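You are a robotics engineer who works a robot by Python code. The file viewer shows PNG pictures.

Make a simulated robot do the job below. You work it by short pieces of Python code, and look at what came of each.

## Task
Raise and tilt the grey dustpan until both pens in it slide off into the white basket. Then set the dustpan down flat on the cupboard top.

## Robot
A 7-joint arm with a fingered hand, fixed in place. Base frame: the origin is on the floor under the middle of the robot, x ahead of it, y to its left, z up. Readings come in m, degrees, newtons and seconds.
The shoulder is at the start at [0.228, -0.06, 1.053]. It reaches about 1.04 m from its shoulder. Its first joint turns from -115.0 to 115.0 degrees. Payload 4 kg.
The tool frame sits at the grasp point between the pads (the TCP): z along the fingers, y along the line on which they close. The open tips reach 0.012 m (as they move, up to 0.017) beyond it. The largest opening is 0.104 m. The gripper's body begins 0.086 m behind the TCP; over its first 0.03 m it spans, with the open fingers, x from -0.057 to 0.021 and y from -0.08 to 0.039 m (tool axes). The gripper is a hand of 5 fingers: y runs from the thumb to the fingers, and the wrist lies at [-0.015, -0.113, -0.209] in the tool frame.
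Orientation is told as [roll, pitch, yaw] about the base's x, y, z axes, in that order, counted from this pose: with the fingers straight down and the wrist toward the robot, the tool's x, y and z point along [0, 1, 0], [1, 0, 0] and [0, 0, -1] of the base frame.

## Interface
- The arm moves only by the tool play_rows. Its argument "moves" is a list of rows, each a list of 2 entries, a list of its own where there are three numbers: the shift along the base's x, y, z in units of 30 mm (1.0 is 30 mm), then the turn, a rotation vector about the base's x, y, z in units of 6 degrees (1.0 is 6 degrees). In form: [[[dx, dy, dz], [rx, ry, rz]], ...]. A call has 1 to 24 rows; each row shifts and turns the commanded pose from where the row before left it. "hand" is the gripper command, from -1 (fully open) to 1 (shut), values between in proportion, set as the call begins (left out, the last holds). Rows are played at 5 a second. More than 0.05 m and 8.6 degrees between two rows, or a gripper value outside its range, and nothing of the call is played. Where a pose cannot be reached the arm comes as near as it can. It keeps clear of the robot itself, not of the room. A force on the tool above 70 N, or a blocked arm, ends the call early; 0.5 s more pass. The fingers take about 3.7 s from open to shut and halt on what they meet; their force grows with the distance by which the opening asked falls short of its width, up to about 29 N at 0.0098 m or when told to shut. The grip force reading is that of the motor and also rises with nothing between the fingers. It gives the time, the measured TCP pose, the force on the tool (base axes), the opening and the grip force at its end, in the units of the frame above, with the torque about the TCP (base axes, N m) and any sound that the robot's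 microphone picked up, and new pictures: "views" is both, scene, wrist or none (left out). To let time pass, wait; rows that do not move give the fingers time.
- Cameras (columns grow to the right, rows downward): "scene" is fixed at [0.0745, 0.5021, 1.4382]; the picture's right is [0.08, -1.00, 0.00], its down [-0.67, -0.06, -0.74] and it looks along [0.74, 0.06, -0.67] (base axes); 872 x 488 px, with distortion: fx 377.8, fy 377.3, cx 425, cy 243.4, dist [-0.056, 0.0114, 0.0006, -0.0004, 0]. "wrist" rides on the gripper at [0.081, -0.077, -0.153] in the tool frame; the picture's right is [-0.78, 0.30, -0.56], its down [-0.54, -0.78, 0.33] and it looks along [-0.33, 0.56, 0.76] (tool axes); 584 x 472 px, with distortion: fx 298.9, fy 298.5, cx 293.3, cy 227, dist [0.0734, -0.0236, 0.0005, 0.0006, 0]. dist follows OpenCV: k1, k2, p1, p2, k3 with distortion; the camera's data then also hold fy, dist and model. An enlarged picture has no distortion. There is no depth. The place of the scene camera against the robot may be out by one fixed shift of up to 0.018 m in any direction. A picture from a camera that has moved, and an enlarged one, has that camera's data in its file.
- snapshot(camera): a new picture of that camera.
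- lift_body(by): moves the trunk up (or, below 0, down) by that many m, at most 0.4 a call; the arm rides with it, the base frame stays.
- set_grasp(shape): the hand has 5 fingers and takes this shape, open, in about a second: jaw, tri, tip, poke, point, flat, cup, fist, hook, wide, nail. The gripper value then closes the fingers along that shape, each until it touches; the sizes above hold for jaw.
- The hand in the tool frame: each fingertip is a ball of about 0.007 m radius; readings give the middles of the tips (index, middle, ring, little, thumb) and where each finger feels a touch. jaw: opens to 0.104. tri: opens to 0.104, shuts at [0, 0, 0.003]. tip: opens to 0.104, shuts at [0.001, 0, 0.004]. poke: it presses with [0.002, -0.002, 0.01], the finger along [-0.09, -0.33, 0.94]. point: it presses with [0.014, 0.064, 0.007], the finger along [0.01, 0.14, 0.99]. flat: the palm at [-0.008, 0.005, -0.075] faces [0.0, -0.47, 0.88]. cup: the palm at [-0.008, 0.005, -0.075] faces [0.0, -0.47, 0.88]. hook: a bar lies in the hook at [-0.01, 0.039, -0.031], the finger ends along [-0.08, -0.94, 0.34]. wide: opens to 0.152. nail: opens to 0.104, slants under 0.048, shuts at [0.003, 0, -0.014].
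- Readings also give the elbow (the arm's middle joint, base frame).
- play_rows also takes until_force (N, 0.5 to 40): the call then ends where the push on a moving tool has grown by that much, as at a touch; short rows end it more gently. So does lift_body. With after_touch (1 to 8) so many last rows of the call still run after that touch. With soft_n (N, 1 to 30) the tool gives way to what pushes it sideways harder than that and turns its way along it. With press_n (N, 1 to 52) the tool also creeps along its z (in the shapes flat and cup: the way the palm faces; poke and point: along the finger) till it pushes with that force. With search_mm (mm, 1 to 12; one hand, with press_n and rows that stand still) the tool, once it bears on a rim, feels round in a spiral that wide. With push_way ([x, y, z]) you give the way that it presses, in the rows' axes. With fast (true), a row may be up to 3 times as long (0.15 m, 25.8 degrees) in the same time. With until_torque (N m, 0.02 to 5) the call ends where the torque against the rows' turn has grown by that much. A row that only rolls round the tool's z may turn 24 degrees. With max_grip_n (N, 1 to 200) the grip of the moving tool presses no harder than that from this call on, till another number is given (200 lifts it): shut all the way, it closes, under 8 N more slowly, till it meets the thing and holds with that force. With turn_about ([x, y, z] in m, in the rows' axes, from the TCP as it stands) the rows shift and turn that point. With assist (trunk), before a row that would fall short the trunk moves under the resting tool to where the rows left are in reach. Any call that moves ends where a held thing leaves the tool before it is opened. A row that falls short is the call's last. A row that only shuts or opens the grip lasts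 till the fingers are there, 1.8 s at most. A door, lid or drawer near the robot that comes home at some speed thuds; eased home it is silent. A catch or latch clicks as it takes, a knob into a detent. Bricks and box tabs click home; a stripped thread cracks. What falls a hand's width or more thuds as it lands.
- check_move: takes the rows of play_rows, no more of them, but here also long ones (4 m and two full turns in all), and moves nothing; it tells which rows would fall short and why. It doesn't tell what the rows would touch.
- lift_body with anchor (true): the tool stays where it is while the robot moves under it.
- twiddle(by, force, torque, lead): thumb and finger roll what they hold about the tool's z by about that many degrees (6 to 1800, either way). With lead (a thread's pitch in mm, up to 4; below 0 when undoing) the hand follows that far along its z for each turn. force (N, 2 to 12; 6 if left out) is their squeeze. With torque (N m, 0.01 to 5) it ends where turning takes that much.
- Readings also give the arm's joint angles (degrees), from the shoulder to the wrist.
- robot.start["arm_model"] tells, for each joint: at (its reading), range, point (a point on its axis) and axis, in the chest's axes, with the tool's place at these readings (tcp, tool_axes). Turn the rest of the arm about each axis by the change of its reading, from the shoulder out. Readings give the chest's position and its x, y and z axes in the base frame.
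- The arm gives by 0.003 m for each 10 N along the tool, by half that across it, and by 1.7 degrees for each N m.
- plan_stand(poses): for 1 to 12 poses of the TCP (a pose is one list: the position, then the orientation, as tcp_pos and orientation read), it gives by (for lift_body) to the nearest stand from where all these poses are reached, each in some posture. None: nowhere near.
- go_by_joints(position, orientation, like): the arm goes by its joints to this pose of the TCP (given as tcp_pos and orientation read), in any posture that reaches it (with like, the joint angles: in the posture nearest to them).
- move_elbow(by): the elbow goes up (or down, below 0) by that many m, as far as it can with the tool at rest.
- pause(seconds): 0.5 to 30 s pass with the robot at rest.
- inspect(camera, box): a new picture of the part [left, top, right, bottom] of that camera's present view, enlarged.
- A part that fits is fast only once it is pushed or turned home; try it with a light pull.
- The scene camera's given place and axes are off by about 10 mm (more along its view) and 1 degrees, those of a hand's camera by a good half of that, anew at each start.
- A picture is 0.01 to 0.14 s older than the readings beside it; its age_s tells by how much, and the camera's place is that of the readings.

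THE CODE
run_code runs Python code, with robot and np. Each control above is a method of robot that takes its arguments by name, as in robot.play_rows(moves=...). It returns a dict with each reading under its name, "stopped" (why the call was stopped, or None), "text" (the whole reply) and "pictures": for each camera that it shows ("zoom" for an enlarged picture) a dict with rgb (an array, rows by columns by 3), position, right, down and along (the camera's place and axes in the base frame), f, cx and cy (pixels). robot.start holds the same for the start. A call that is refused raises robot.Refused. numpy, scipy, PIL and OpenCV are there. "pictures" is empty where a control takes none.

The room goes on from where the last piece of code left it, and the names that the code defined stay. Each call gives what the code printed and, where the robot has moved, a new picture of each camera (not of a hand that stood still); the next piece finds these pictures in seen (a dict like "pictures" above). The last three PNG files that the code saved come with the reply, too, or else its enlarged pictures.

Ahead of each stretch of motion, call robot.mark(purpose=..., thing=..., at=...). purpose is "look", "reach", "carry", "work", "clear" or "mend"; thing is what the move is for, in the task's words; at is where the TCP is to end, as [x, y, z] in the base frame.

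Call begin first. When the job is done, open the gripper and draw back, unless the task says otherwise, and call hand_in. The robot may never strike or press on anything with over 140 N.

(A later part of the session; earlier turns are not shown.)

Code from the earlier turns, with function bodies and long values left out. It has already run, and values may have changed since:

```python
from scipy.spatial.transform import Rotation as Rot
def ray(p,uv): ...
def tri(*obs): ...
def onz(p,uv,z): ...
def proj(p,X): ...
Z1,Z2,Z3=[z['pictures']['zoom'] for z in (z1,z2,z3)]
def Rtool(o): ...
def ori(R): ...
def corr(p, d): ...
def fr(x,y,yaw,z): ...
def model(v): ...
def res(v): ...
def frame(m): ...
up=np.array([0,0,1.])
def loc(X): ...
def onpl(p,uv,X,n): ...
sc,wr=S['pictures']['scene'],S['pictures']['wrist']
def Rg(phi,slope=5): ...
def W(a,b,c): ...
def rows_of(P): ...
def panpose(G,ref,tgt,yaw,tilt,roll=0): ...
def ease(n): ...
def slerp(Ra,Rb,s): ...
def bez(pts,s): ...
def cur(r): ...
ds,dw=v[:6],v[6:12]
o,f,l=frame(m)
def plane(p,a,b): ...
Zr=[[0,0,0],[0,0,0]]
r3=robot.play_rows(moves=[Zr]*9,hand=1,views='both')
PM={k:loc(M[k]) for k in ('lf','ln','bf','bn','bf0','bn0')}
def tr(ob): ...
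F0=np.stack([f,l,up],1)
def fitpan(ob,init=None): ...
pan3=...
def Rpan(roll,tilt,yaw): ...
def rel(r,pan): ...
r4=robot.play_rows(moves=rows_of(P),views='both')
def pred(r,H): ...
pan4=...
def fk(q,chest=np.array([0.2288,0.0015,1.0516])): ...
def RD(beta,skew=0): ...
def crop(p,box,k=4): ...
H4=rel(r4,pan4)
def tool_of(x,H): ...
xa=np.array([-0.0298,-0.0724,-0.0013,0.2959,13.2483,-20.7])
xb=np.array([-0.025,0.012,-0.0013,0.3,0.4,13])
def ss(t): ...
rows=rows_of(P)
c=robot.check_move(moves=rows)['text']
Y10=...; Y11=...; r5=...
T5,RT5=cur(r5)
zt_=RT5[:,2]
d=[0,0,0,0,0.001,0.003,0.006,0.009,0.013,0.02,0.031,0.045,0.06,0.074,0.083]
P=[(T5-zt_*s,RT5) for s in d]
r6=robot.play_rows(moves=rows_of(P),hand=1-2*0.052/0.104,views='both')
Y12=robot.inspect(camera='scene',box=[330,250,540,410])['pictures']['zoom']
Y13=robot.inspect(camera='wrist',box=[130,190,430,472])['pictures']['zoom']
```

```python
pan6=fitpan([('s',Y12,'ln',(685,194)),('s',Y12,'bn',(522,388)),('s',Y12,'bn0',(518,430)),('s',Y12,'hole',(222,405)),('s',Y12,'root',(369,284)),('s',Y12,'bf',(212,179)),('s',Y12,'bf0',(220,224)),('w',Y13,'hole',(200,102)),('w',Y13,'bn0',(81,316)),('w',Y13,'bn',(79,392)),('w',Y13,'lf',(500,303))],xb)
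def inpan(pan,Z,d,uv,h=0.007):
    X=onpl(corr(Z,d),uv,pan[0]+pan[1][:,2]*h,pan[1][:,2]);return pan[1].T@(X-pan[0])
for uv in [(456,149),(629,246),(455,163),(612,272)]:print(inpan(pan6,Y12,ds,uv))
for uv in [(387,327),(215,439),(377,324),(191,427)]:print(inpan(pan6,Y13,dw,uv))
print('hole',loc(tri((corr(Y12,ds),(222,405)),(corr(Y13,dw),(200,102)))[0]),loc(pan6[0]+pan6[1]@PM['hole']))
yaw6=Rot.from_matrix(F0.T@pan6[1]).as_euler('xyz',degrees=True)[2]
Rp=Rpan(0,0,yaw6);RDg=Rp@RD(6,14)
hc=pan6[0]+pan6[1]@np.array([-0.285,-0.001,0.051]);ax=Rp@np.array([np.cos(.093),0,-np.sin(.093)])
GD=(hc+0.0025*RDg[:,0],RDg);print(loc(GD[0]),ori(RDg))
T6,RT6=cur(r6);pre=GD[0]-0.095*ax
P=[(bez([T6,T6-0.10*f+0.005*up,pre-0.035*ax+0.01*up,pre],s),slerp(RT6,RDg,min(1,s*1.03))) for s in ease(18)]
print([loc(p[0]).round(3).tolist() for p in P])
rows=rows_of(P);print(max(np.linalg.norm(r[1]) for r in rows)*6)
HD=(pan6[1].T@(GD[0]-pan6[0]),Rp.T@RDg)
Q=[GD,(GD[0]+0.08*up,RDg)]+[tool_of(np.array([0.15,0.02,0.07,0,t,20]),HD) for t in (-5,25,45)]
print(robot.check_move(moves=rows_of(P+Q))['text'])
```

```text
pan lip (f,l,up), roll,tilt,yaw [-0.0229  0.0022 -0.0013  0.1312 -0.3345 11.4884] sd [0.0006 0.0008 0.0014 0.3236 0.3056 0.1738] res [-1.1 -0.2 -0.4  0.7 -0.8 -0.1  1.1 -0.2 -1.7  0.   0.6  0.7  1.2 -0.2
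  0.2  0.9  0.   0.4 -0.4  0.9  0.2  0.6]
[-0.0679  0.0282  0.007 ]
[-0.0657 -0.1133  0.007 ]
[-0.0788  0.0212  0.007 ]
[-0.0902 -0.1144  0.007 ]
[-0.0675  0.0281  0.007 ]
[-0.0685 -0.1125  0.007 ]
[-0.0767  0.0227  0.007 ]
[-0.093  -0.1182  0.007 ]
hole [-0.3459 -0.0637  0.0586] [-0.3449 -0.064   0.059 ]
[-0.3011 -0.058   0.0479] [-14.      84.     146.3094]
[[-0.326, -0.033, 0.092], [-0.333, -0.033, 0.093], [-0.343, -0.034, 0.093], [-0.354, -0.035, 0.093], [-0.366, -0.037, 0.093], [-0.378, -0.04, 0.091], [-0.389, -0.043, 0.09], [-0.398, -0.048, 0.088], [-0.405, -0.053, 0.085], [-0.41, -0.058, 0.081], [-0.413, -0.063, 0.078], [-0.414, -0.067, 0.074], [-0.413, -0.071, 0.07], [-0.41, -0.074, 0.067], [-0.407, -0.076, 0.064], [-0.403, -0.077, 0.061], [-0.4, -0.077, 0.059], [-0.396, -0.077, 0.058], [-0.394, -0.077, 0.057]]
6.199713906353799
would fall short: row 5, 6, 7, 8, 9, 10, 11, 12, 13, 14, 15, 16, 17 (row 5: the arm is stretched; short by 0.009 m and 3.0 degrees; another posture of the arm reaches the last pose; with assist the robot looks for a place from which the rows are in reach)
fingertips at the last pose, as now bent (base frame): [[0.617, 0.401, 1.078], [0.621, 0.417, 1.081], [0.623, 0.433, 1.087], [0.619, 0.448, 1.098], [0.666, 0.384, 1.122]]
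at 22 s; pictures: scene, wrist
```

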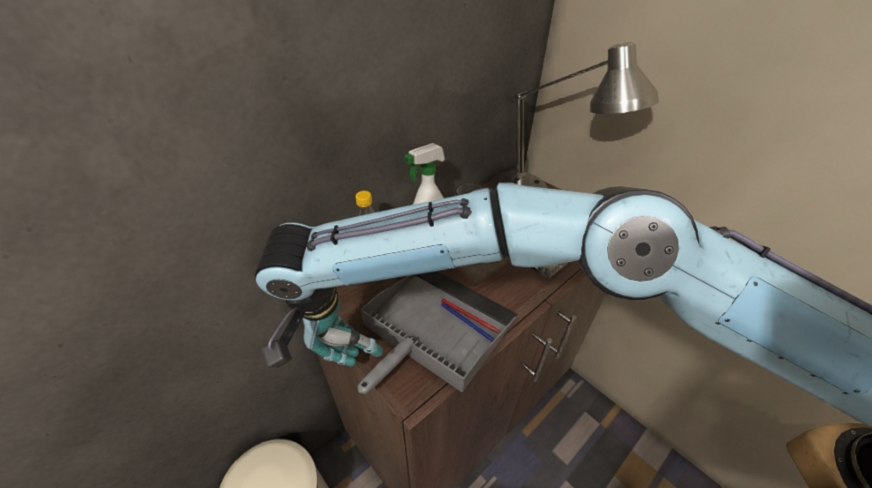

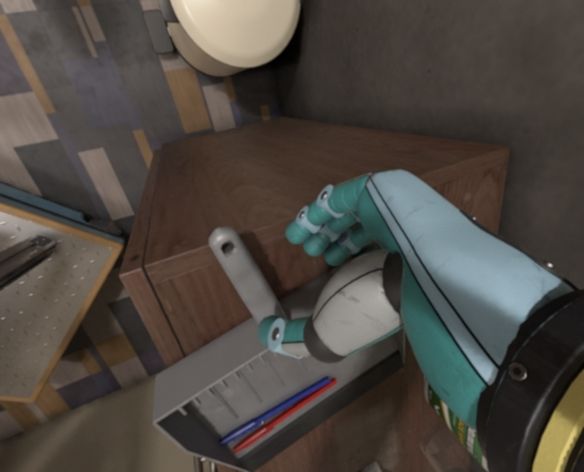

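```python
from scipy.optimize import minimize
SH=np.array([0.228,-0.059,1.052]);WR=np.array([-0.015,-0.113,-0.209])
wd=lambda p:np.linalg.norm(p[0]+p[1]@WR-SH)
RDg=Rp@RD(6,17);GD=(hc+0.0025*RDg[:,0]+0.001*up,RDg);pre=GD[0]-0.085*ax
print(wd((T6,RT6)),wd((pre,RDg)),wd(GD),[round(wd(p),3) for p in P])
hp_=[]
for x,zz in ((0.006,0),(-0.011,0),(-0.028,-0.004),(-0.043,-0.016)):
    hp_+=[[x,0.031,0.004+zz],[x,0.041,-0.01+zz],[x,0.049,-0.036+zz],[x,0.03,-0.075]]
hp_+=[[0,-0.031,0.003],[0,-0.038,-0.017],[0,-0.04,-0.05]];hp_=np.array(hp_)
ha=pan6[0]+pan6[1]@np.array([-0.335,0,0.056]);hb=pan6[0]+pan6[1]@np.array([-0.215,0,0.044])
def clear(p):
    X=p[0]+hp_@p[1].T;t=np.clip((X-ha)@(hb-ha)/np.sum((hb-ha)**2),0,1)
    d=np.linalg.norm(X-ha-t[:,None]*(hb-ha),axis=1)-0.014-0.008
    dt=np.maximum(X[:,2]-o[2],-0.323-(X-o)@f)-0.008
    return min(d.min(),dt.min())
def mk(x,n=20):
    return [(bez([T6,T6+x[:3],pre+x[3:6],pre],s),Rot.from_rotvec(x[6:9]*4*s*(1-s)).as_matrix()@slerp(RT6,RDg,s)) for s in ease(n)]
def cost(x):
    P=mk(x);L=sum(np.sum((b[0]-a[0])**2) for a,b in zip(P[:-1],P[1:]))*20
    return L*10+0.15*np.sum(x[6:]**2)+sum(max(0,wd(p)-0.775)**2+max(0,0.02-clear(p))**2 for p in P)*2000
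so=minimize(cost,np.r_[-0.04*f,-0.02*f,0,0,0],method='BFGS');P=mk(so.x);print(so.x)
for p in P:print(loc(p[0]),round(wd(p),3),round(clear(p),3))
rows=rows_of(P);print(max(np.linalg.norm(r[1]) for r in rows)*6)
HD=(pan6[1].T@(GD[0]-pan6[0]),Rp.T@RDg)
Q=[GD,(GD[0]+0.08*up,RDg)]+[tool_of(np.array([0.15,0.02,0.07,0,t,20]),HD) for t in (-8,40)]
print(robot.check_move(moves=rows_of(P+Q))['text'])
```

```text
0.7664298962595203 0.7731840836650246 0.724343257120032 [np.float64(0.766), np.float64(0.773), np.float64(0.782), np.float64(0.792), np.float64(0.803), np.float64(0.813), np.float64(0.821), np.float64(0.827), np.float64(0.831), np.float64(0.833), np.float64(0.832), np.float64(0.828), np.float64(0.823), np.float64(0.817), np.float64(0.81), np.float64(0.803), np.float64(0.796), np.float64(0.791), np.float64(0.789)]
[-0.0319  0.0296 -0.0147  0.0169  0.0171  0.0109  0.185   0.0354  0.0295]
[-0.3255 -0.0334  0.0924] 0.766 0.024
[-0.3284 -0.0335  0.0914] 0.767 0.024
[-0.3322 -0.0338  0.0901] 0.767 0.023
[-0.3368 -0.0342  0.0885] 0.767 0.022
[-0.3419 -0.0349  0.0866] 0.768 0.022
[-0.3472 -0.0358  0.0845] 0.768 0.021
[-0.3526 -0.0371  0.0823] 0.769 0.02
[-0.3578 -0.0387  0.0801] 0.769 0.02
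[-0.3627 -0.0407  0.0778] 0.77 0.02
[-0.3672 -0.043   0.0754] 0.771 0.02
[-0.3711 -0.0457  0.0732] 0.772 0.02
[-0.3745 -0.0487  0.0709] 0.773 0.02
[-0.3773 -0.0519  0.0688] 0.773 0.02
[-0.3795 -0.0552  0.0667] 0.774 0.02
[-0.3812 -0.0587  0.0647] 0.775 0.02
[-0.3824 -0.0621  0.0629] 0.775 0.02
[-0.3832 -0.0653  0.0613] 0.775 0.02
[-0.3836 -0.0683  0.0598] 0.775 0.02
[-0.3839 -0.071   0.0585] 0.774 0.02
[-0.384  -0.0732  0.0575] 0.774 0.02
[-0.384  -0.0748  0.0568] 0.773 0.02
5.747410244420942
every row is in reach
fingertips at the last pose, as now bent (base frame): [[0.602, 0.408, 1.061], [0.605, 0.425, 1.064], [0.606, 0.441, 1.07], [0.6, 0.456, 1.081], [0.646, 0.393, 1.109]]
at 22 s; pictures: scene, wrist
```

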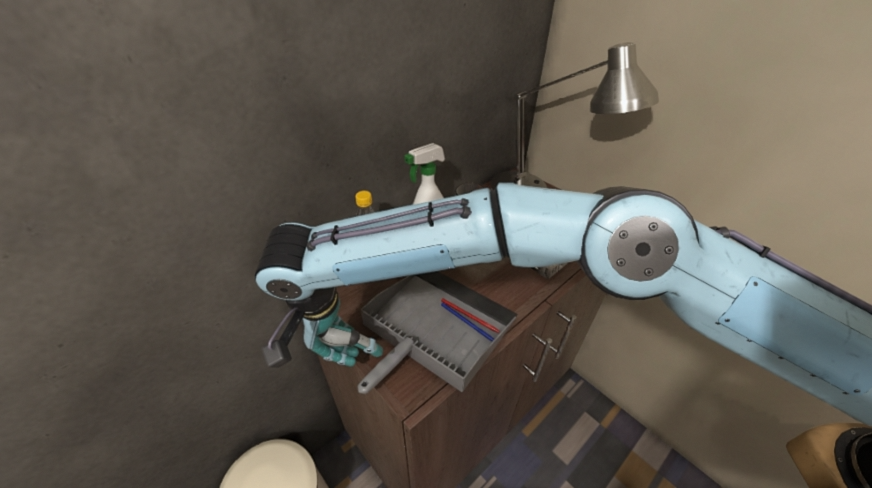

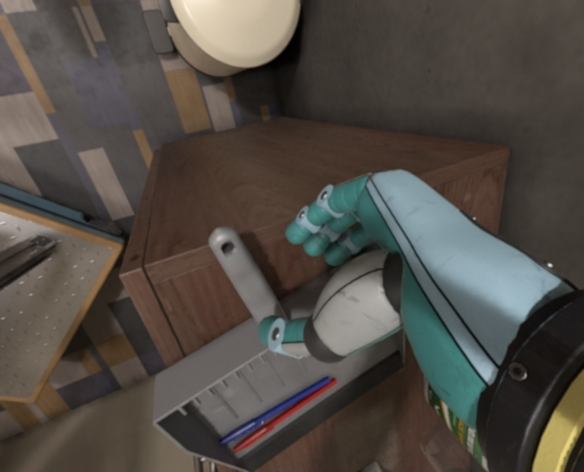

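```python
robot.mark(purpose='reach',thing='grey dustpan',at=GD[0].tolist())
r7=robot.play_rows(moves=rows,hand=1-2*0.039/0.104,views='both');print(r7['text'])
Y14=robot.inspect(camera='scene',box=[300,340,430,450])['pictures']['zoom']
Y15=robot.inspect(camera='wrist',box=[170,150,400,370])['pictures']['zoom']
```

```text
clock: 27.2
tcp_pos: [0.348, 0.6403, 0.8528]
orientation: [-16.4, 84.2, 147.1]
ft_force: [0.3, 0.2, 0.1]
wrist_torque: [0.0, 0.04, 0.0]
opening: 0.0388
grip_force: 0.0
shape: jaw
fingertips: [[0.006, 0.0266, 0.0039], [-0.0109, 0.0267, 0.0043], [-0.0281, 0.0286, -0.0004], [-0.0432, 0.0278, -0.0119], [0.0, -0.0271, 0.0022]]
joint angles: [-86.4, 76.1, 25.2, 44.0, -66.7, 92.4, -48.5]
elbow: [0.2386, 0.3581, 1.1207]
joints allow a turn about the tool's z of: [80.0, -10.0]
trunk travel left (down, up): [-0.588, 0.322]
chest position: [0.2285, 0.0018, 1.0511]
chest axes: [[1.0, 0.0, -0.0006], [0.0, 1.0, -0.0012], [0.0006, 0.0012, 1.0]]
at 27 s; pictures: scene, wrist, 060_zoom.png, 061_zoom.png
```

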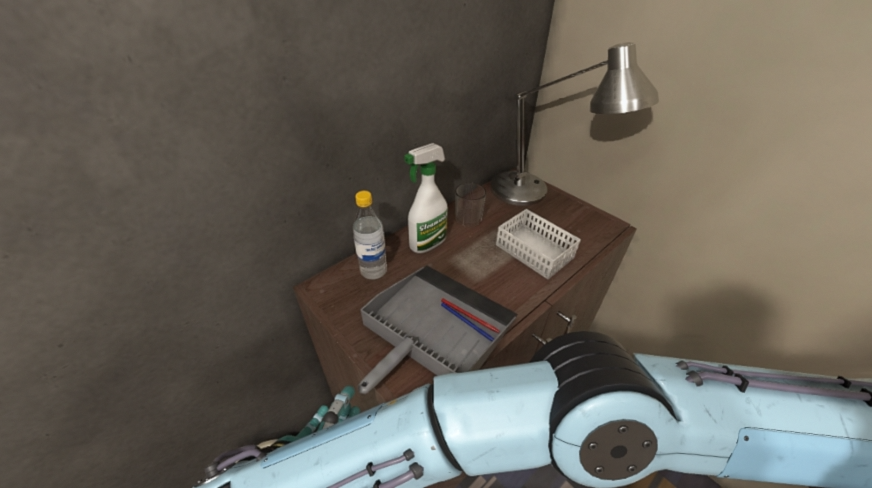

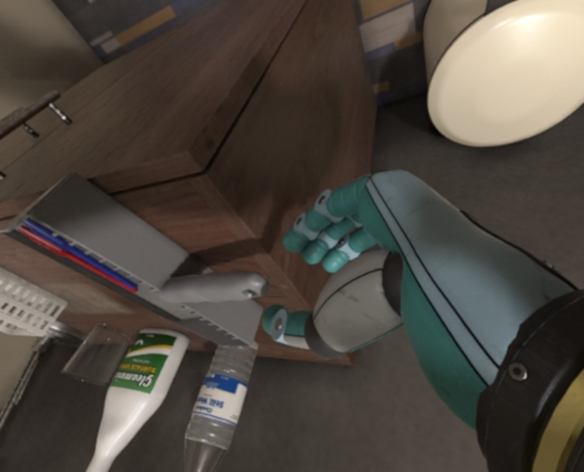

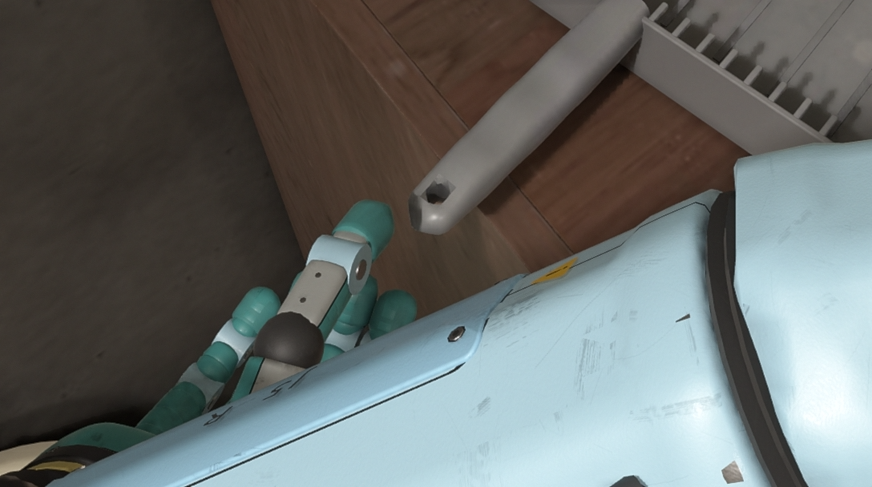

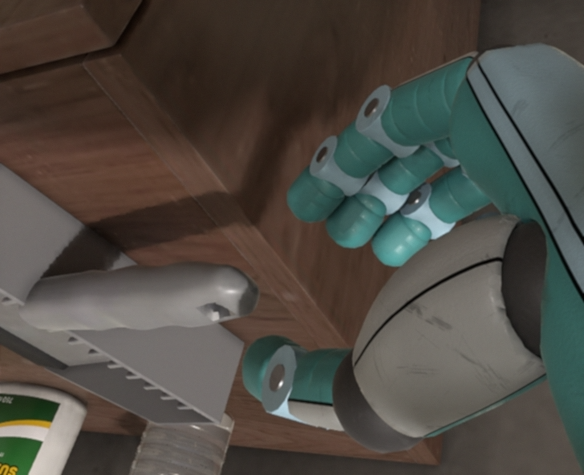

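```python
T7,RT7=cur(r7)
for n,a,b in [('hole',(439,190),(212,314)),('end',(420,218),(250,294)),('index',(394,312),(311,199)),('middle',(356,297),(348,226)),('thumb',(368,222),(267,362)),('root',(642,18),(22,305))]:
    X,e=tri((corr(Y14,ds),a),(corr(Y15,dw),b));print(n,RT7.T@(X-T7),loc(X),round(e[0],4))
for k in ('hole','root'):print(k,RT7.T@(pan6[0]+pan6[1]@PM[k]-T7),proj(corr(Y15,dw),pan6[0]+pan6[1]@PM[k]))
print(RT7.T@(hc-T7),proj(corr(Y15,dw),hc),proj(corr(Y14,ds),hc))
tips7=T7+np.array(r7['fingertips'])@RT7.T;print(proj(corr(Y14,ds),tips7),proj(corr(Y15,dw),tips7))
```

```text
hole [ 0.0081 -0.0055  0.0376] [-0.3452 -0.0634  0.0597] 0.0008
end [0.0028 0.0036 0.0288] [-0.3563 -0.0632  0.0517] 0.0018
index [0.0034 0.0335 0.0058] [-0.379  -0.0754  0.0241] 0.0006
middle [-0.0127  0.0322  0.005 ] [-0.3873 -0.0616  0.0259] 0.0007
thumb [-0.0035 -0.0209  0.0081] [-0.3749 -0.067   0.0782] 0.0004
root [ 0.0501 -0.0041  0.1441] [-0.2322 -0.0493  0.0468] 0.0004
hole [ 0.0088 -0.0048  0.0376] [[208.9617 310.0842]]
root [ 0.0511 -0.005   0.1428] [[ 18.808  304.7518]]
[0.0222 0.0017 0.0799] [[136.4977 296.3198]] [[517.8935 124.5837]]
[[394.7838 309.2109]
 [356.3039 292.6767]
 [311.2011 290.1817]
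 [260.5867 301.5479]
 [368.3385 229.654 ]] [[300.1058 209.3398]
 [339.061  235.6259]
 [387.5043 252.978 ]
 [443.0824 269.513 ]
 [262.0799 376.2668]]
at 27 s; pictures: none, as the robot has not moved
```

```python
hc2=hc-0.0015*Rp[:,1]+0.003*up
GD=(hc2+0.002*RDg[:,0]+0.0015*up,RDg)
P=[(bez([T7,GD[0]-0.07*ax,GD[0]-0.04*ax,GD[0]],s),slerp(RT7,RDg,s)) for s in ease(9)]
robot.mark(purpose='reach',thing='grey dustpan',at=GD[0].tolist())
r8=robot.play_rows(moves=rows_of(P),views='both');print(r8['text'],GD[0])
Y16=robot.inspect(camera='scene',box=[320,320,440,420])['pictures']['zoom']
Y17=robot.inspect(camera='wrist',box=[170,150,400,370])['pictures']['zoom']
```

```text
clock: 29.5
tcp_pos: [0.4152, 0.5929, 0.8475]
orientation: [-17.3, 83.6, 145.9]
ft_force: [-2.6, 0.9, 2.8]
wrist_torque: [0.06, 0.16, 0.03]
opening: 0.0383
grip_force: 0.0
shape: jaw
fingertips: [[0.006, 0.0266, 0.0039], [-0.0112, 0.0242, 0.0033], [-0.0281, 0.0286, -0.0004], [-0.0432, 0.0278, -0.0119], [0.0, -0.0271, 0.0022]]
touch: [-, [-0.0103, 0.0498, -0.015], -, -, -]
joint angles: [-78.4, 67.9, 23.8, 63.5, -67.2, 83.8, -42.0]
elbow: [0.2905, 0.3434, 1.1764]
joints allow a turn about the tool's z of: [160.0, -40.0]
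trunk travel left (down, up): [-0.588, 0.322]
chest position: [0.2284, 0.0017, 1.0512]
chest axes: [[1.0, 0.0001, -0.0005], [-0.0001, 1.0, -0.0011], [0.0005, 0.0011, 1.0]] [0.4164 0.5935 0.8471]
at 29 s; pictures: scene, wrist, 064_zoom.png, 065_zoom.png
```

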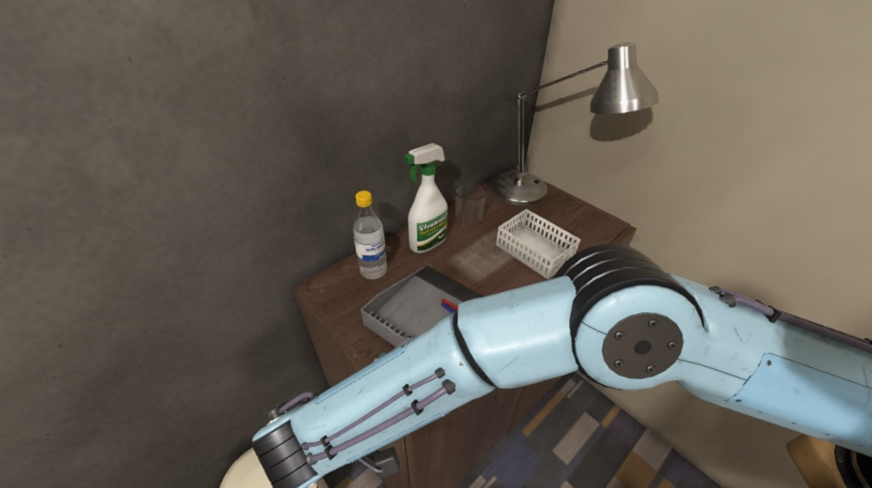

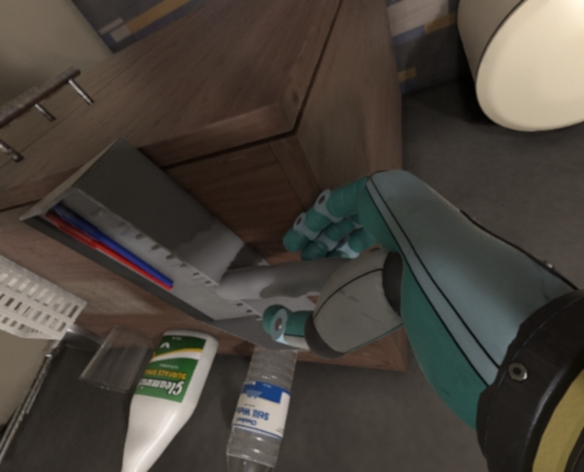

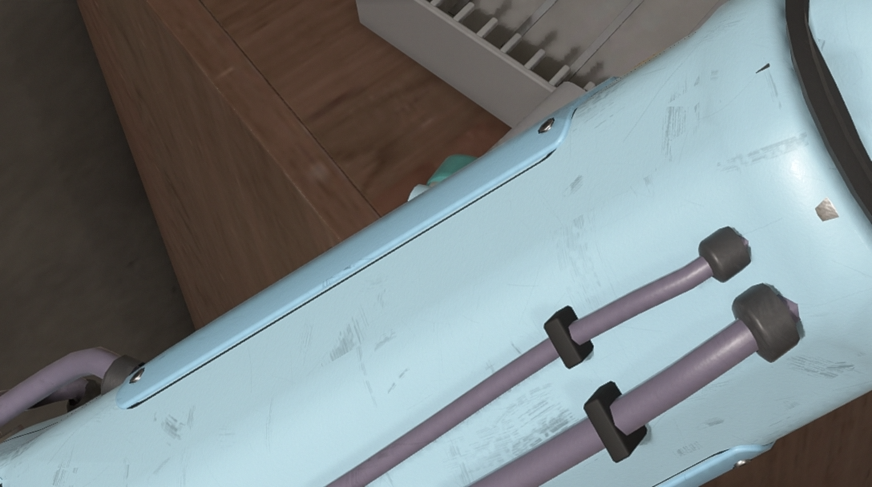

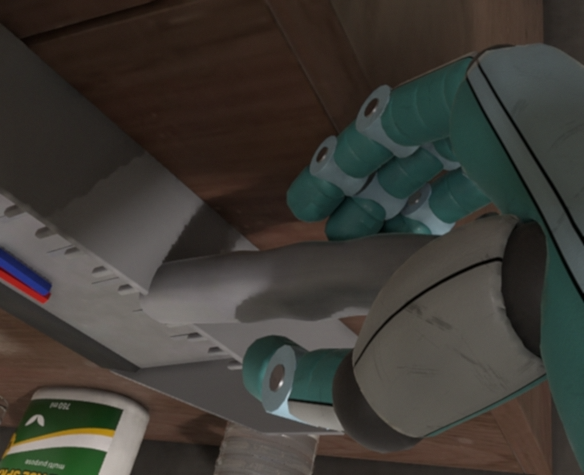

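```python
r9=robot.play_rows(moves=[[((0.003*up-0.002*ax)/0.03).tolist(),[0,0,0]]]);print(r9['tcp_pos'],r9['ft_force'],r9.get('touch'))
r10=robot.play_rows(moves=[Zr]*6,hand=1,views='both');print(r10['text'])
Y18=robot.inspect(camera='wrist',box=[0,120,400,400])['pictures']['zoom']
```

```text
[0.4131, 0.5948, 0.8509] [-0.1, 0.5, 2.1] [None, [-0.0102, 0.0517, -0.0144], None, None, None]
clock: 32.7
tcp_pos: [0.4135, 0.595, 0.849]
orientation: [-16.5, 83.6, 146.6]
ft_force: [-0.5, -0.9, 0.6]
mean force: [-0.12, -0.06, 0.03]
wrist_torque: [0.03, 0.03, -0.02]
opening: 0.015
grip_force: 28.9
shape: jaw
fingertips: [[0.0073, 0.0173, 0.0046], [-0.0115, 0.0162, 0.0035], [-0.0278, 0.0099, 0.0001], [-0.0429, 0.0121, -0.0115], [0.0007, -0.0139, 0.002]]
touch: [[0.0071, 0.0123, 0.0035], [-0.0106, 0.0136, 0.0037], -, -, [0.0008, -0.0087, 0.0025]]
joint angles: [-78.4, 67.9, 23.8, 63.3, -67.0, 84.0, -42.2]
elbow: [0.2929, 0.3412, 1.1756]
joints allow a turn about the tool's z of: [160.0, -40.0]
trunk travel left (down, up): [-0.588, 0.322]
chest position: [0.2286, 0.0017, 1.0511]
chest axes: [[1.0, 0.0, -0.0006], [0.0, 1.0, -0.0012], [0.0006, 0.0012, 1.0]]
at 33 s; pictures: scene, wrist, 069_zoom.png
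```

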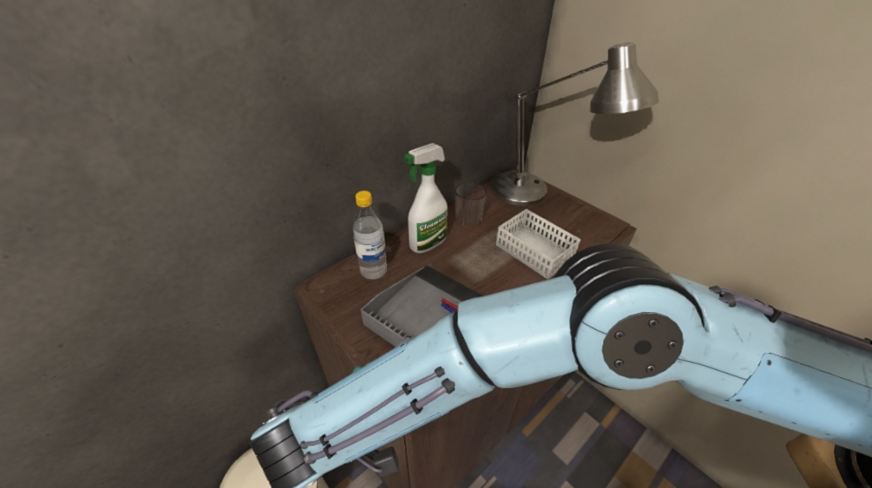

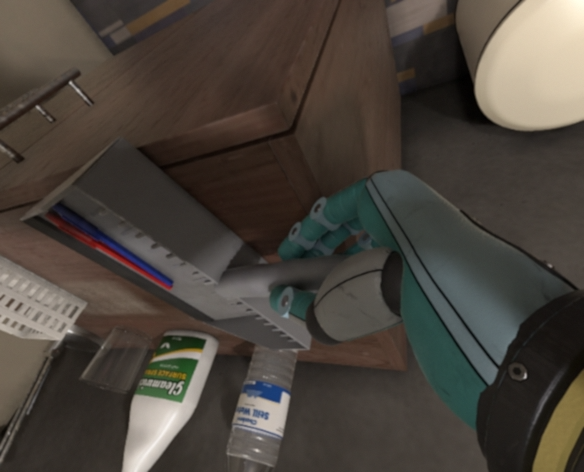

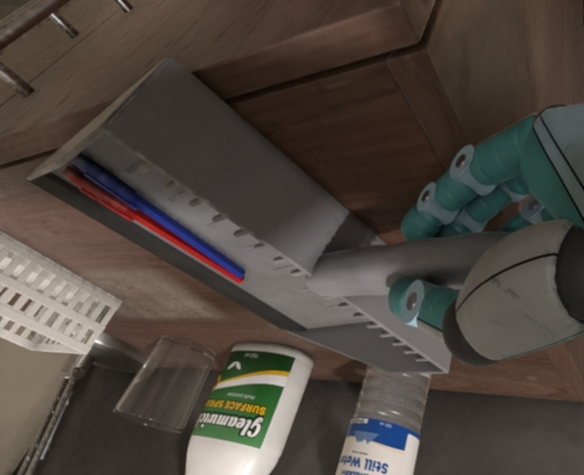

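```python
T10,RT10=cur(r10);H=rel(r10,(pan6[0],Rp))
Rn=Rpan(0,-4,yaw6+1)@H[1];Tn=T10+0.05*up+0.005*f
P=[(T10+(Tn-T10)*s,slerp(RT10,Rn,s)) for s in ease(8)]
robot.mark(purpose='carry',thing='grey dustpan',at=Tn.tolist())
r11=robot.play_rows(moves=rows_of(P),views='both');print(r11['text'])
Y19=robot.inspect(camera='wrist',box=[0,120,400,400])['pictures']['zoom']
```

```text
clock: 34.9
tcp_pos: [0.419, 0.5912, 0.8999]
orientation: [-19.0, 87.4, 145.0]
ft_force: [-1.0, -0.2, -3.0]
wrist_torque: [0.21, 0.34, -0.02]
opening: 0.0141
grip_force: 28.6
shape: jaw
fingertips: [[0.006, 0.0162, 0.0038], [-0.011, 0.0151, 0.003], [-0.0278, 0.0099, 0.0001], [-0.0429, 0.0121, -0.0115], [0.0028, -0.0151, 0.0035]]
touch: [[0.0075, 0.0127, 0.0039], [-0.0107, 0.0105, 0.004], -, -, [0.0038, -0.0104, 0.0025]]
joint angles: [-78.5, 64.2, 23.8, 64.7, -68.1, 87.9, -44.8]
elbow: [0.2909, 0.336, 1.2051]
joints allow a turn about the tool's z of: [160.0, -40.0]
trunk travel left (down, up): [-0.588, 0.322]
chest position: [0.2286, 0.0017, 1.0513]
chest axes: [[1.0, 0.0, -0.0007], [0.0, 1.0, -0.0012], [0.0007, 0.0012, 1.0]]
at 35 s; pictures: scene, wrist, 072_zoom.png
```

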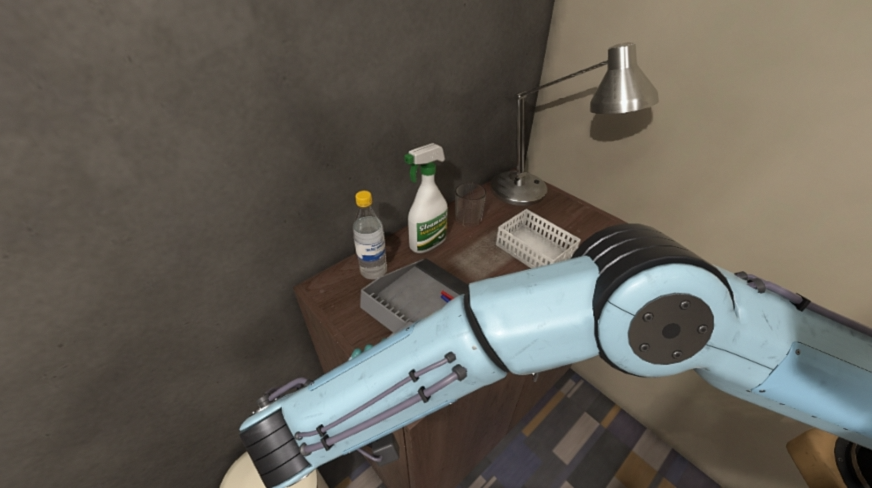

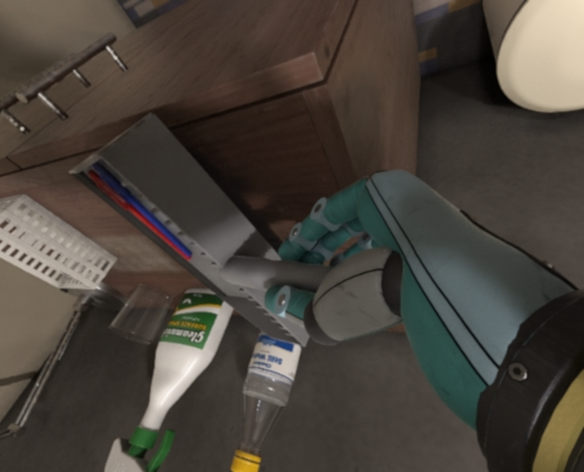

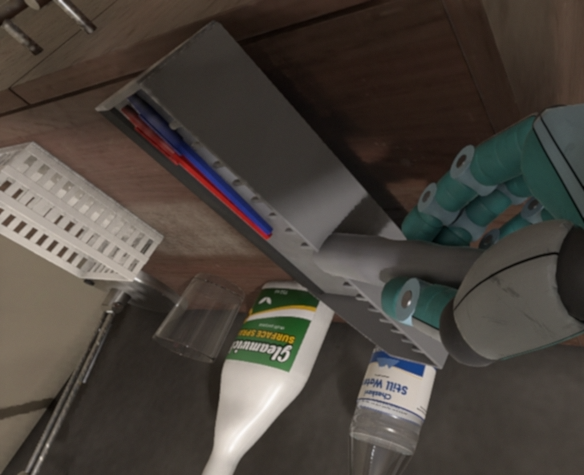

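```python
Y20=robot.inspect(camera='scene',box=[345,245,485,340])['pictures']['zoom']
Y21=robot.inspect(camera='wrist',box=[55,100,215,270])['pictures']['zoom']
Y22=robot.inspect(camera='wrist',box=[190,220,350,360])['pictures']['zoom']
```

```text
at 35 s; pictures: 074_zoom.png, 075_zoom.png, 076_zoom.png
```

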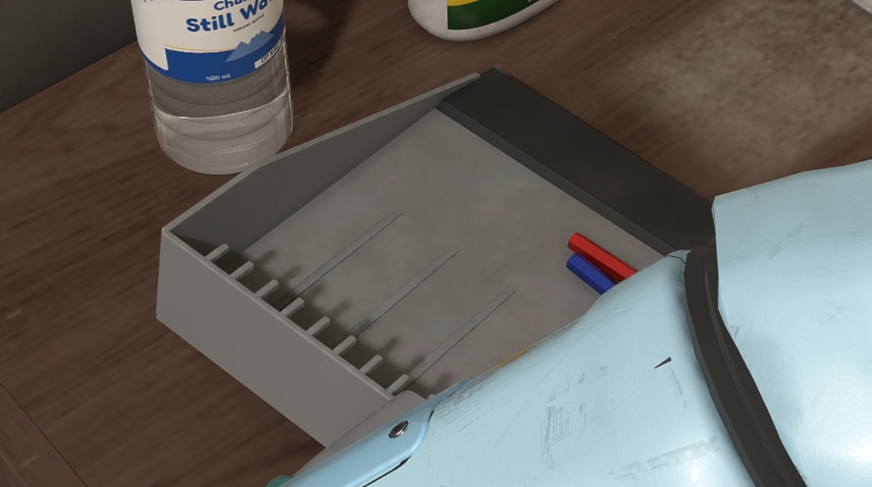

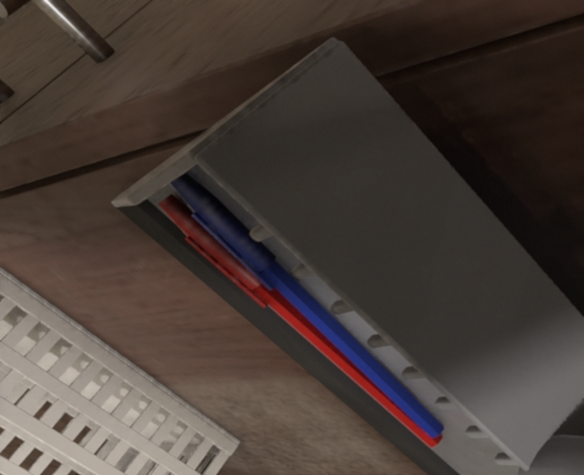

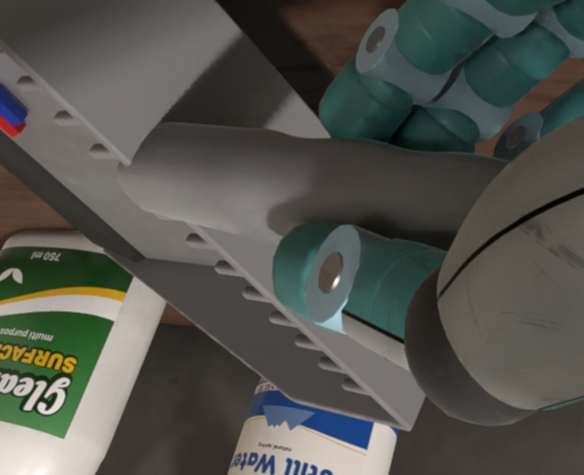

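```python
pan11=fitpan([('s',Y20,'lf',(496,68)),('s',Y20,'bf',(162,230)),('s',Y20,'bf0',(156,318)),('s',Y20,'lfi',(436,106)),('s',Y20,'rib1',(513,290)),('s',Y20,'rib2',(456,251)),('w',Y21,'bn0',(337,38)),('w',Y21,'bn',(191,152)),('w',Y21,'ln',(111,202)),('w',Y22,'root',(127,165)),('w',Y22,'bf',(410,431))],xb)
for k in PM:print(k,loc(pan11[0]+pan11[1]@PM[k]))
pan10=fitpan([('w',Y18,'bn0',(168,57)),('w',Y18,'bn',(78,152)),('w',Y18,'ln',(28,179)),('w',Y18,'root',(310,276)),('w',Y18,'bf',(449,372))],xb)
for r,pan in ((r10,pan6),(r11,pan11)):
    T,R=cur(r)
    for ff in (-0.34,-0.285):print(ff,R.T@(pan[0]+pan[1]@np.array([ff,0,0.049-(ff+0.275)*0.093])-T))
```

```text
pan lip (f,l,up), roll,tilt,yaw [-0.0264  0.0031  0.0125  5.1465  7.7593 11.0364] sd [0.0005 0.0007 0.0008 0.2124 0.1853 0.1557] res [-0.4  0.6 -0.9  0.2 -0.  -0.8  1.5 -0.3 -0.8 -0.5 -1.2  0.2  0.1 -0.9
 -0.1 -0.1 -0.5  0.6 -1.3 -0.1 -1.3 -1.6]
lf [-0.0479  0.1214  0.0242]
ln [-0.0047 -0.1154  0.0027]
bf [-0.2503  0.0793  0.1005]
bn [-0.2065 -0.1609  0.0788]
bf0 [-0.2576  0.0823  0.0524]
bn0 [-0.2138 -0.1578  0.0306]
hole [-0.3364 -0.0637  0.1182]
root [-0.2272 -0.0508  0.0904]
lfi [-0.0898  0.1122  0.0349]
rib1 [-0.134   0.0123  0.0336]
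rib2 [-0.1394  0.0423  0.0351]
pan lip (f,l,up), roll,tilt,yaw [-0.0301  0.0004 -0.0085 -2.9143  2.9559 11.6818] sd [0.0026 0.0025 0.003  0.6814 0.7776 0.5955] res [-2.5  1.   1.9 -1.8  0.  -0.6 -0.2  2.2  0.6 -0.6]
-0.34 [-0.0195  0.0084 -0.0482]
-0.285 [-0.0036  0.007   0.0047]
-0.34 [-0.0197 -0.0051 -0.0482]
-0.285 [-0.0033  0.0049  0.0036]
at 35 s; pictures: none, as the robot has not moved
```

```python
T11,RT11=cur(r11);H=rel(r11,pan11)
Rn=Rpan(0,-3,13)@H[1];Tn=T11+0.012*up+0.025*f
P=[(T11+(Tn-T11)*s,slerp(RT11,Rn,s)) for s in ss(np.linspace(0,1,11))]
robot.mark(purpose='carry',thing='grey dustpan',at=Tn.tolist())
r12=robot.play_rows(moves=rows_of(P),views='both');print(r12['text'])
Y23=robot.inspect(camera='scene',box=[345,215,505,330])['pictures']['zoom']
Y24=robot.inspect(camera='wrist',box=[55,100,215,270])['pictures']['zoom']
Y25=robot.inspect(camera='wrist',box=[190,220,350,360])['pictures']['zoom']
```

```text
clock: 37.2
tcp_pos: [0.4342, 0.5741, 0.9117]
orientation: [129.9, 79.9, -64.0]
ft_force: [0.1, 0.2, -2.8]
wrist_torque: [0.2, 0.35, 0.02]
opening: 0.0141
grip_force: 29.5
shape: jaw
fingertips: [[0.006, 0.0162, 0.0038], [-0.011, 0.0151, 0.003], [-0.0278, 0.0099, 0.0001], [-0.0429, 0.0121, -0.0115], [0.0018, -0.0144, 0.0035]]
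touch: [[0.007, 0.0124, 0.004], [-0.0105, 0.0109, 0.0046], -, -, [0.0008, -0.0115, 0.0025]]
joint angles: [-79.8, 65.1, 20.3, 66.0, -70.5, 93.3, -51.4]
elbow: [0.2852, 0.3354, 1.1962]
joints allow a turn about the tool's z of: [160.0, -40.0]
trunk travel left (down, up): [-0.588, 0.322]
chest position: [0.2286, 0.0017, 1.0513]
chest axes: [[1.0, 0.0, -0.0007], [0.0, 1.0, -0.0012], [0.0007, 0.0012, 1.0]]
at 37 s; pictures: scene, wrist, 078_zoom.png, 079_zoom.png, 080_zoom.png
```

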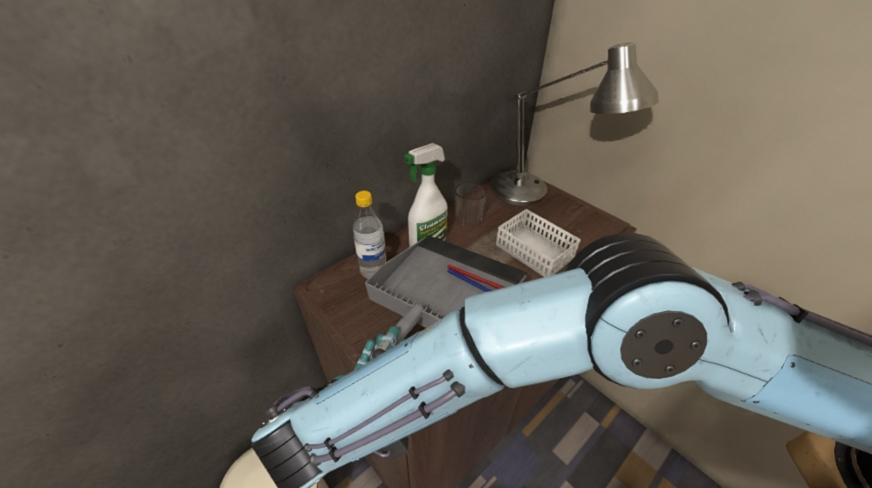

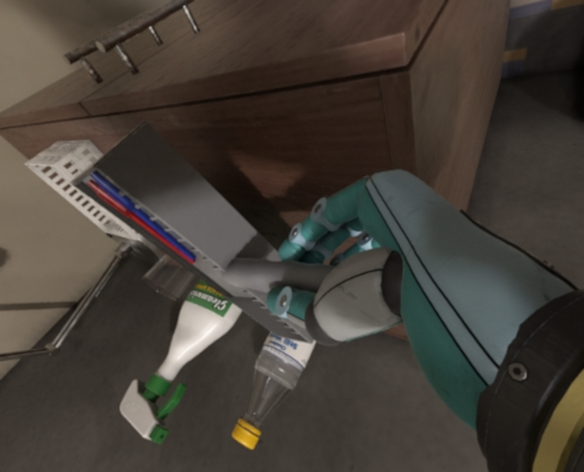

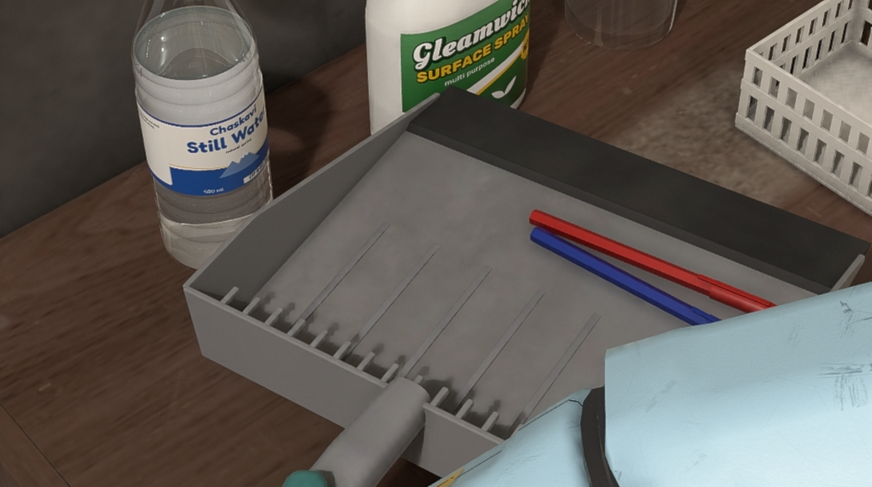

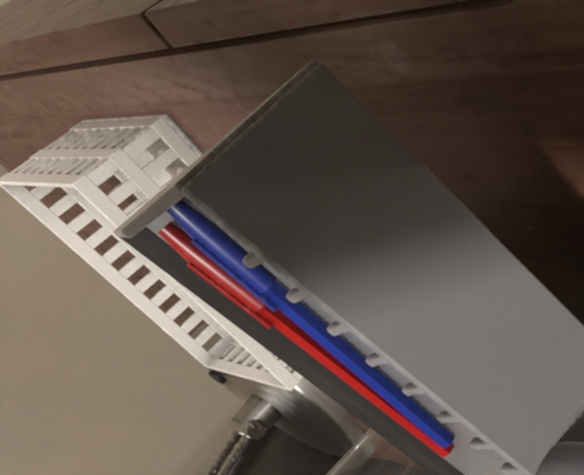

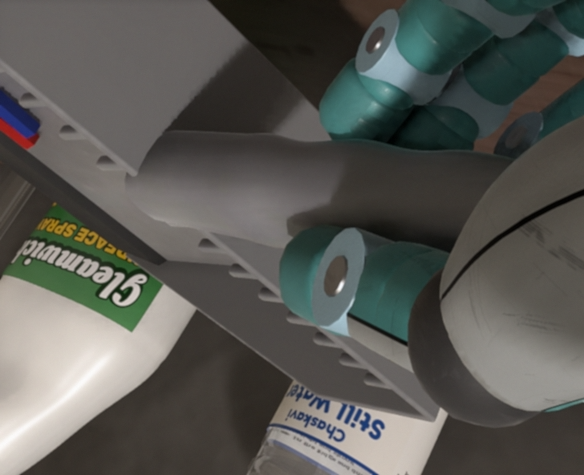

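```python
pan12=fitpan([('s',Y23,'lf',(450,87)),('s',Y23,'bf',(183,286)),('s',Y23,'bf0',(201,354)),('s',Y23,'lfi',(406,128)),('s',Y23,'rib1',(489,268)),('s',Y23,'rib2',(438,245)),('s',Y23,'root',(425,405)),('w',Y24,'bn0',(315,59)),('w',Y24,'bn',(176,187)),('w',Y24,'ln',(114,233)),('w',Y25,'root',(134,174)),('w',Y25,'bf',(435,422))],xb)
for k in PM:print(k,loc(pan12[0]+pan12[1]@PM[k]))
H11=rel(r11,pan11);H12=rel(r12,pan12)
print('rel rot in tool',Rot.from_matrix(H12[1].T@H11[1]).as_rotvec(degrees=True),Rot.from_matrix(H11[1].T@rel(r10,(pan6[0],Rp))[1]).as_rotvec(degrees=True),H12[0],H11[0])
for uv in [(532,215),(533,234),(774,308),(712,322)]:print(inpan(pan12,Y23,ds,uv))
w11=r11['pictures']['wrist'];w12=r12['pictures']['wrist']
for n,oo in [('spray neck',[(sc,ds,(428,171)),(w11,dw,(143,438)),(w12,dw,(157,383))]),('nozzle',[(sc,ds,(408,159)),(w12,dw,(160,436))]),('cap',[(sc,ds,(364,198)),(w12,dw,(246,433))]),('glass top',[(Z2,ds,(118,84)),(Z3,dw,(344,48)),(Y19,dw,(183,349))])]:
    X,e=tri(*[(corr(Z,d),uv) for Z,d,uv in oo]);print(n,loc(X),np.round(e,4))
print([loc(onz(corr(Z2,ds),uv,X[2])) for uv in [(63,85),(174,85),(120,115)]])
```

```text
pan lip (f,l,up), roll,tilt,yaw [ 0.0056  0.0218  0.0786 -2.5599 -3.4997 15.7706] sd [0.0005 0.0007 0.0008 0.2005 0.204  0.151 ] res [ 0.5 -0.8  0.2  0.8  1.2  0.1  0.3  0.  -0.6  0.2 -0.9  1.3 -1.3  0.
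  0.6  0.3  0.2 -0.3  0.9  1.1 -2.1  0.8 -2.  -0.3]
lf [-0.027   0.1381  0.0742]
ln [ 0.038  -0.0945  0.085 ]
bf [-0.2375  0.0826  0.1086]
bn [-0.1716 -0.1532  0.1195]
bf0 [-0.234   0.0813  0.06  ]
bn0 [-0.1681 -0.1545  0.0709]
hole [-0.3141 -0.0663  0.1206]
root [-0.2027 -0.0451  0.1161]
lfi [-0.0694  0.1257  0.0764]
rib1 [-0.1043  0.0223  0.075 ]
rib2 [-0.1122  0.0516  0.0725]
rel rot in tool [-0.2299 -2.8726 -1.9424] [-9.4934  1.294   8.3168] [-0.289 -0.005  0.056] [-0.2878 -0.0038  0.0549]
[-0.0669  0.0282  0.007 ]
[-0.0777  0.0212  0.007 ]
[-0.0632 -0.1007  0.007 ]
[-0.0848 -0.0796  0.007 ]
spray neck [0.0047 0.175  0.2173] [0.0001 0.0023 0.0022]
nozzle [-0.0426  0.1848  0.2603] [0.0013 0.0013]
cap [-0.1503  0.1968  0.2065] [0.0009 0.0009]
glass top [0.1576 0.182  0.0914] [0.0006 0.0008 0.0006]
[array([0.1285, 0.2075, 0.0914]), array([0.1871, 0.1551, 0.0914]), array([0.1321, 0.1551, 0.0914])]
at 37 s; pictures: none, as the robot has not moved
```

```python
REF=np.array([0,-0.046,0])
def state(pan):
    return np.r_[loc(pan[0]+pan[1]@REF),Rot.from_matrix(F0.T@pan[1]).as_euler('xyz',degrees=True)]
def tool_ref(x,H):
    R=Rpan(*x[3:]);return (W(*x[:3])+R@(H[0]-REF),R@H[1])
xa=state(pan12);xb=np.array([0.168,-0.0235,0.078,0,3,17]);print(xa)
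P=[tool_ref(xa+(xb-xa)*s+np.array([0,0,0.008,0,0,0])*4*s*(1-s),H12) for s in ss(np.linspace(0,1,15))]
rows=rows_of(P)
c=robot.check_move(moves=rows_of(P+[tool_ref(np.array([0.168,-0.0235,0.07,0,t,18]),H12) for t in (15,25,35,45,55,65)]))['text'];print(c)
if c.startswith('every'):
    robot.mark(purpose='carry',thing='grey dustpan',at=P[-1][0].tolist())
    r13=robot.play_rows(moves=rows,views='both');print(r13['text'])
    Y26=robot.inspect(camera='scene',box=[410,190,600,320])['pictures']['zoom']
    Y27=robot.inspect(camera='wrist',box=[55,100,215,270])['pictures']['zoom']
    Y28=robot.inspect(camera='wrist',box=[190,220,350,360])['pictures']['zoom']
```

```text
[ 0.018  -0.0225  0.0806 -2.5599 -3.4997 15.7706]
every row is in reach
fingertips at the last pose, as now bent (base frame): [[0.716, 0.354, 1.138], [0.721, 0.37, 1.143], [0.728, 0.384, 1.151], [0.724, 0.398, 1.164], [0.741, 0.347, 1.155]]
clock: 40.5
tcp_pos: [0.5404, 0.4564, 0.944]
orientation: [103.4, 86.6, -88.8]
ft_force: [0.6, 0.1, -2.2]
wrist_torque: [0.18, 0.35, 0.0]
opening: 0.0135
grip_force: 28.8
shape: jaw
fingertips: [[0.006, 0.0162, 0.0038], [-0.0119, 0.0166, 0.0043], [-0.0278, 0.0099, 0.0001], [-0.0429, 0.0121, -0.0115], [-0.0007, -0.015, 0.0031]]
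touch: [[0.0059, 0.0124, 0.0046], [-0.012, 0.0118, 0.006], -, -, [0.0002, -0.0109, 0.0021]]
joint angles: [-64.5, 46.9, 21.2, 96.8, -74.2, 75.9, -42.5]
elbow: [0.3609, 0.2454, 1.3163]
joints allow a turn about the tool's z of: [200.0, -140.0]
trunk travel left (down, up): [-0.588, 0.322]
chest position: [0.2287, 0.0014, 1.0514]
chest axes: [[1.0, 0.0, -0.0008], [0.0, 1.0, -0.0009], [0.0008, 0.0009, 1.0]]
at 41 s; pictures: scene, wrist, 084_zoom.png, 085_zoom.png, 086_zoom.png
```

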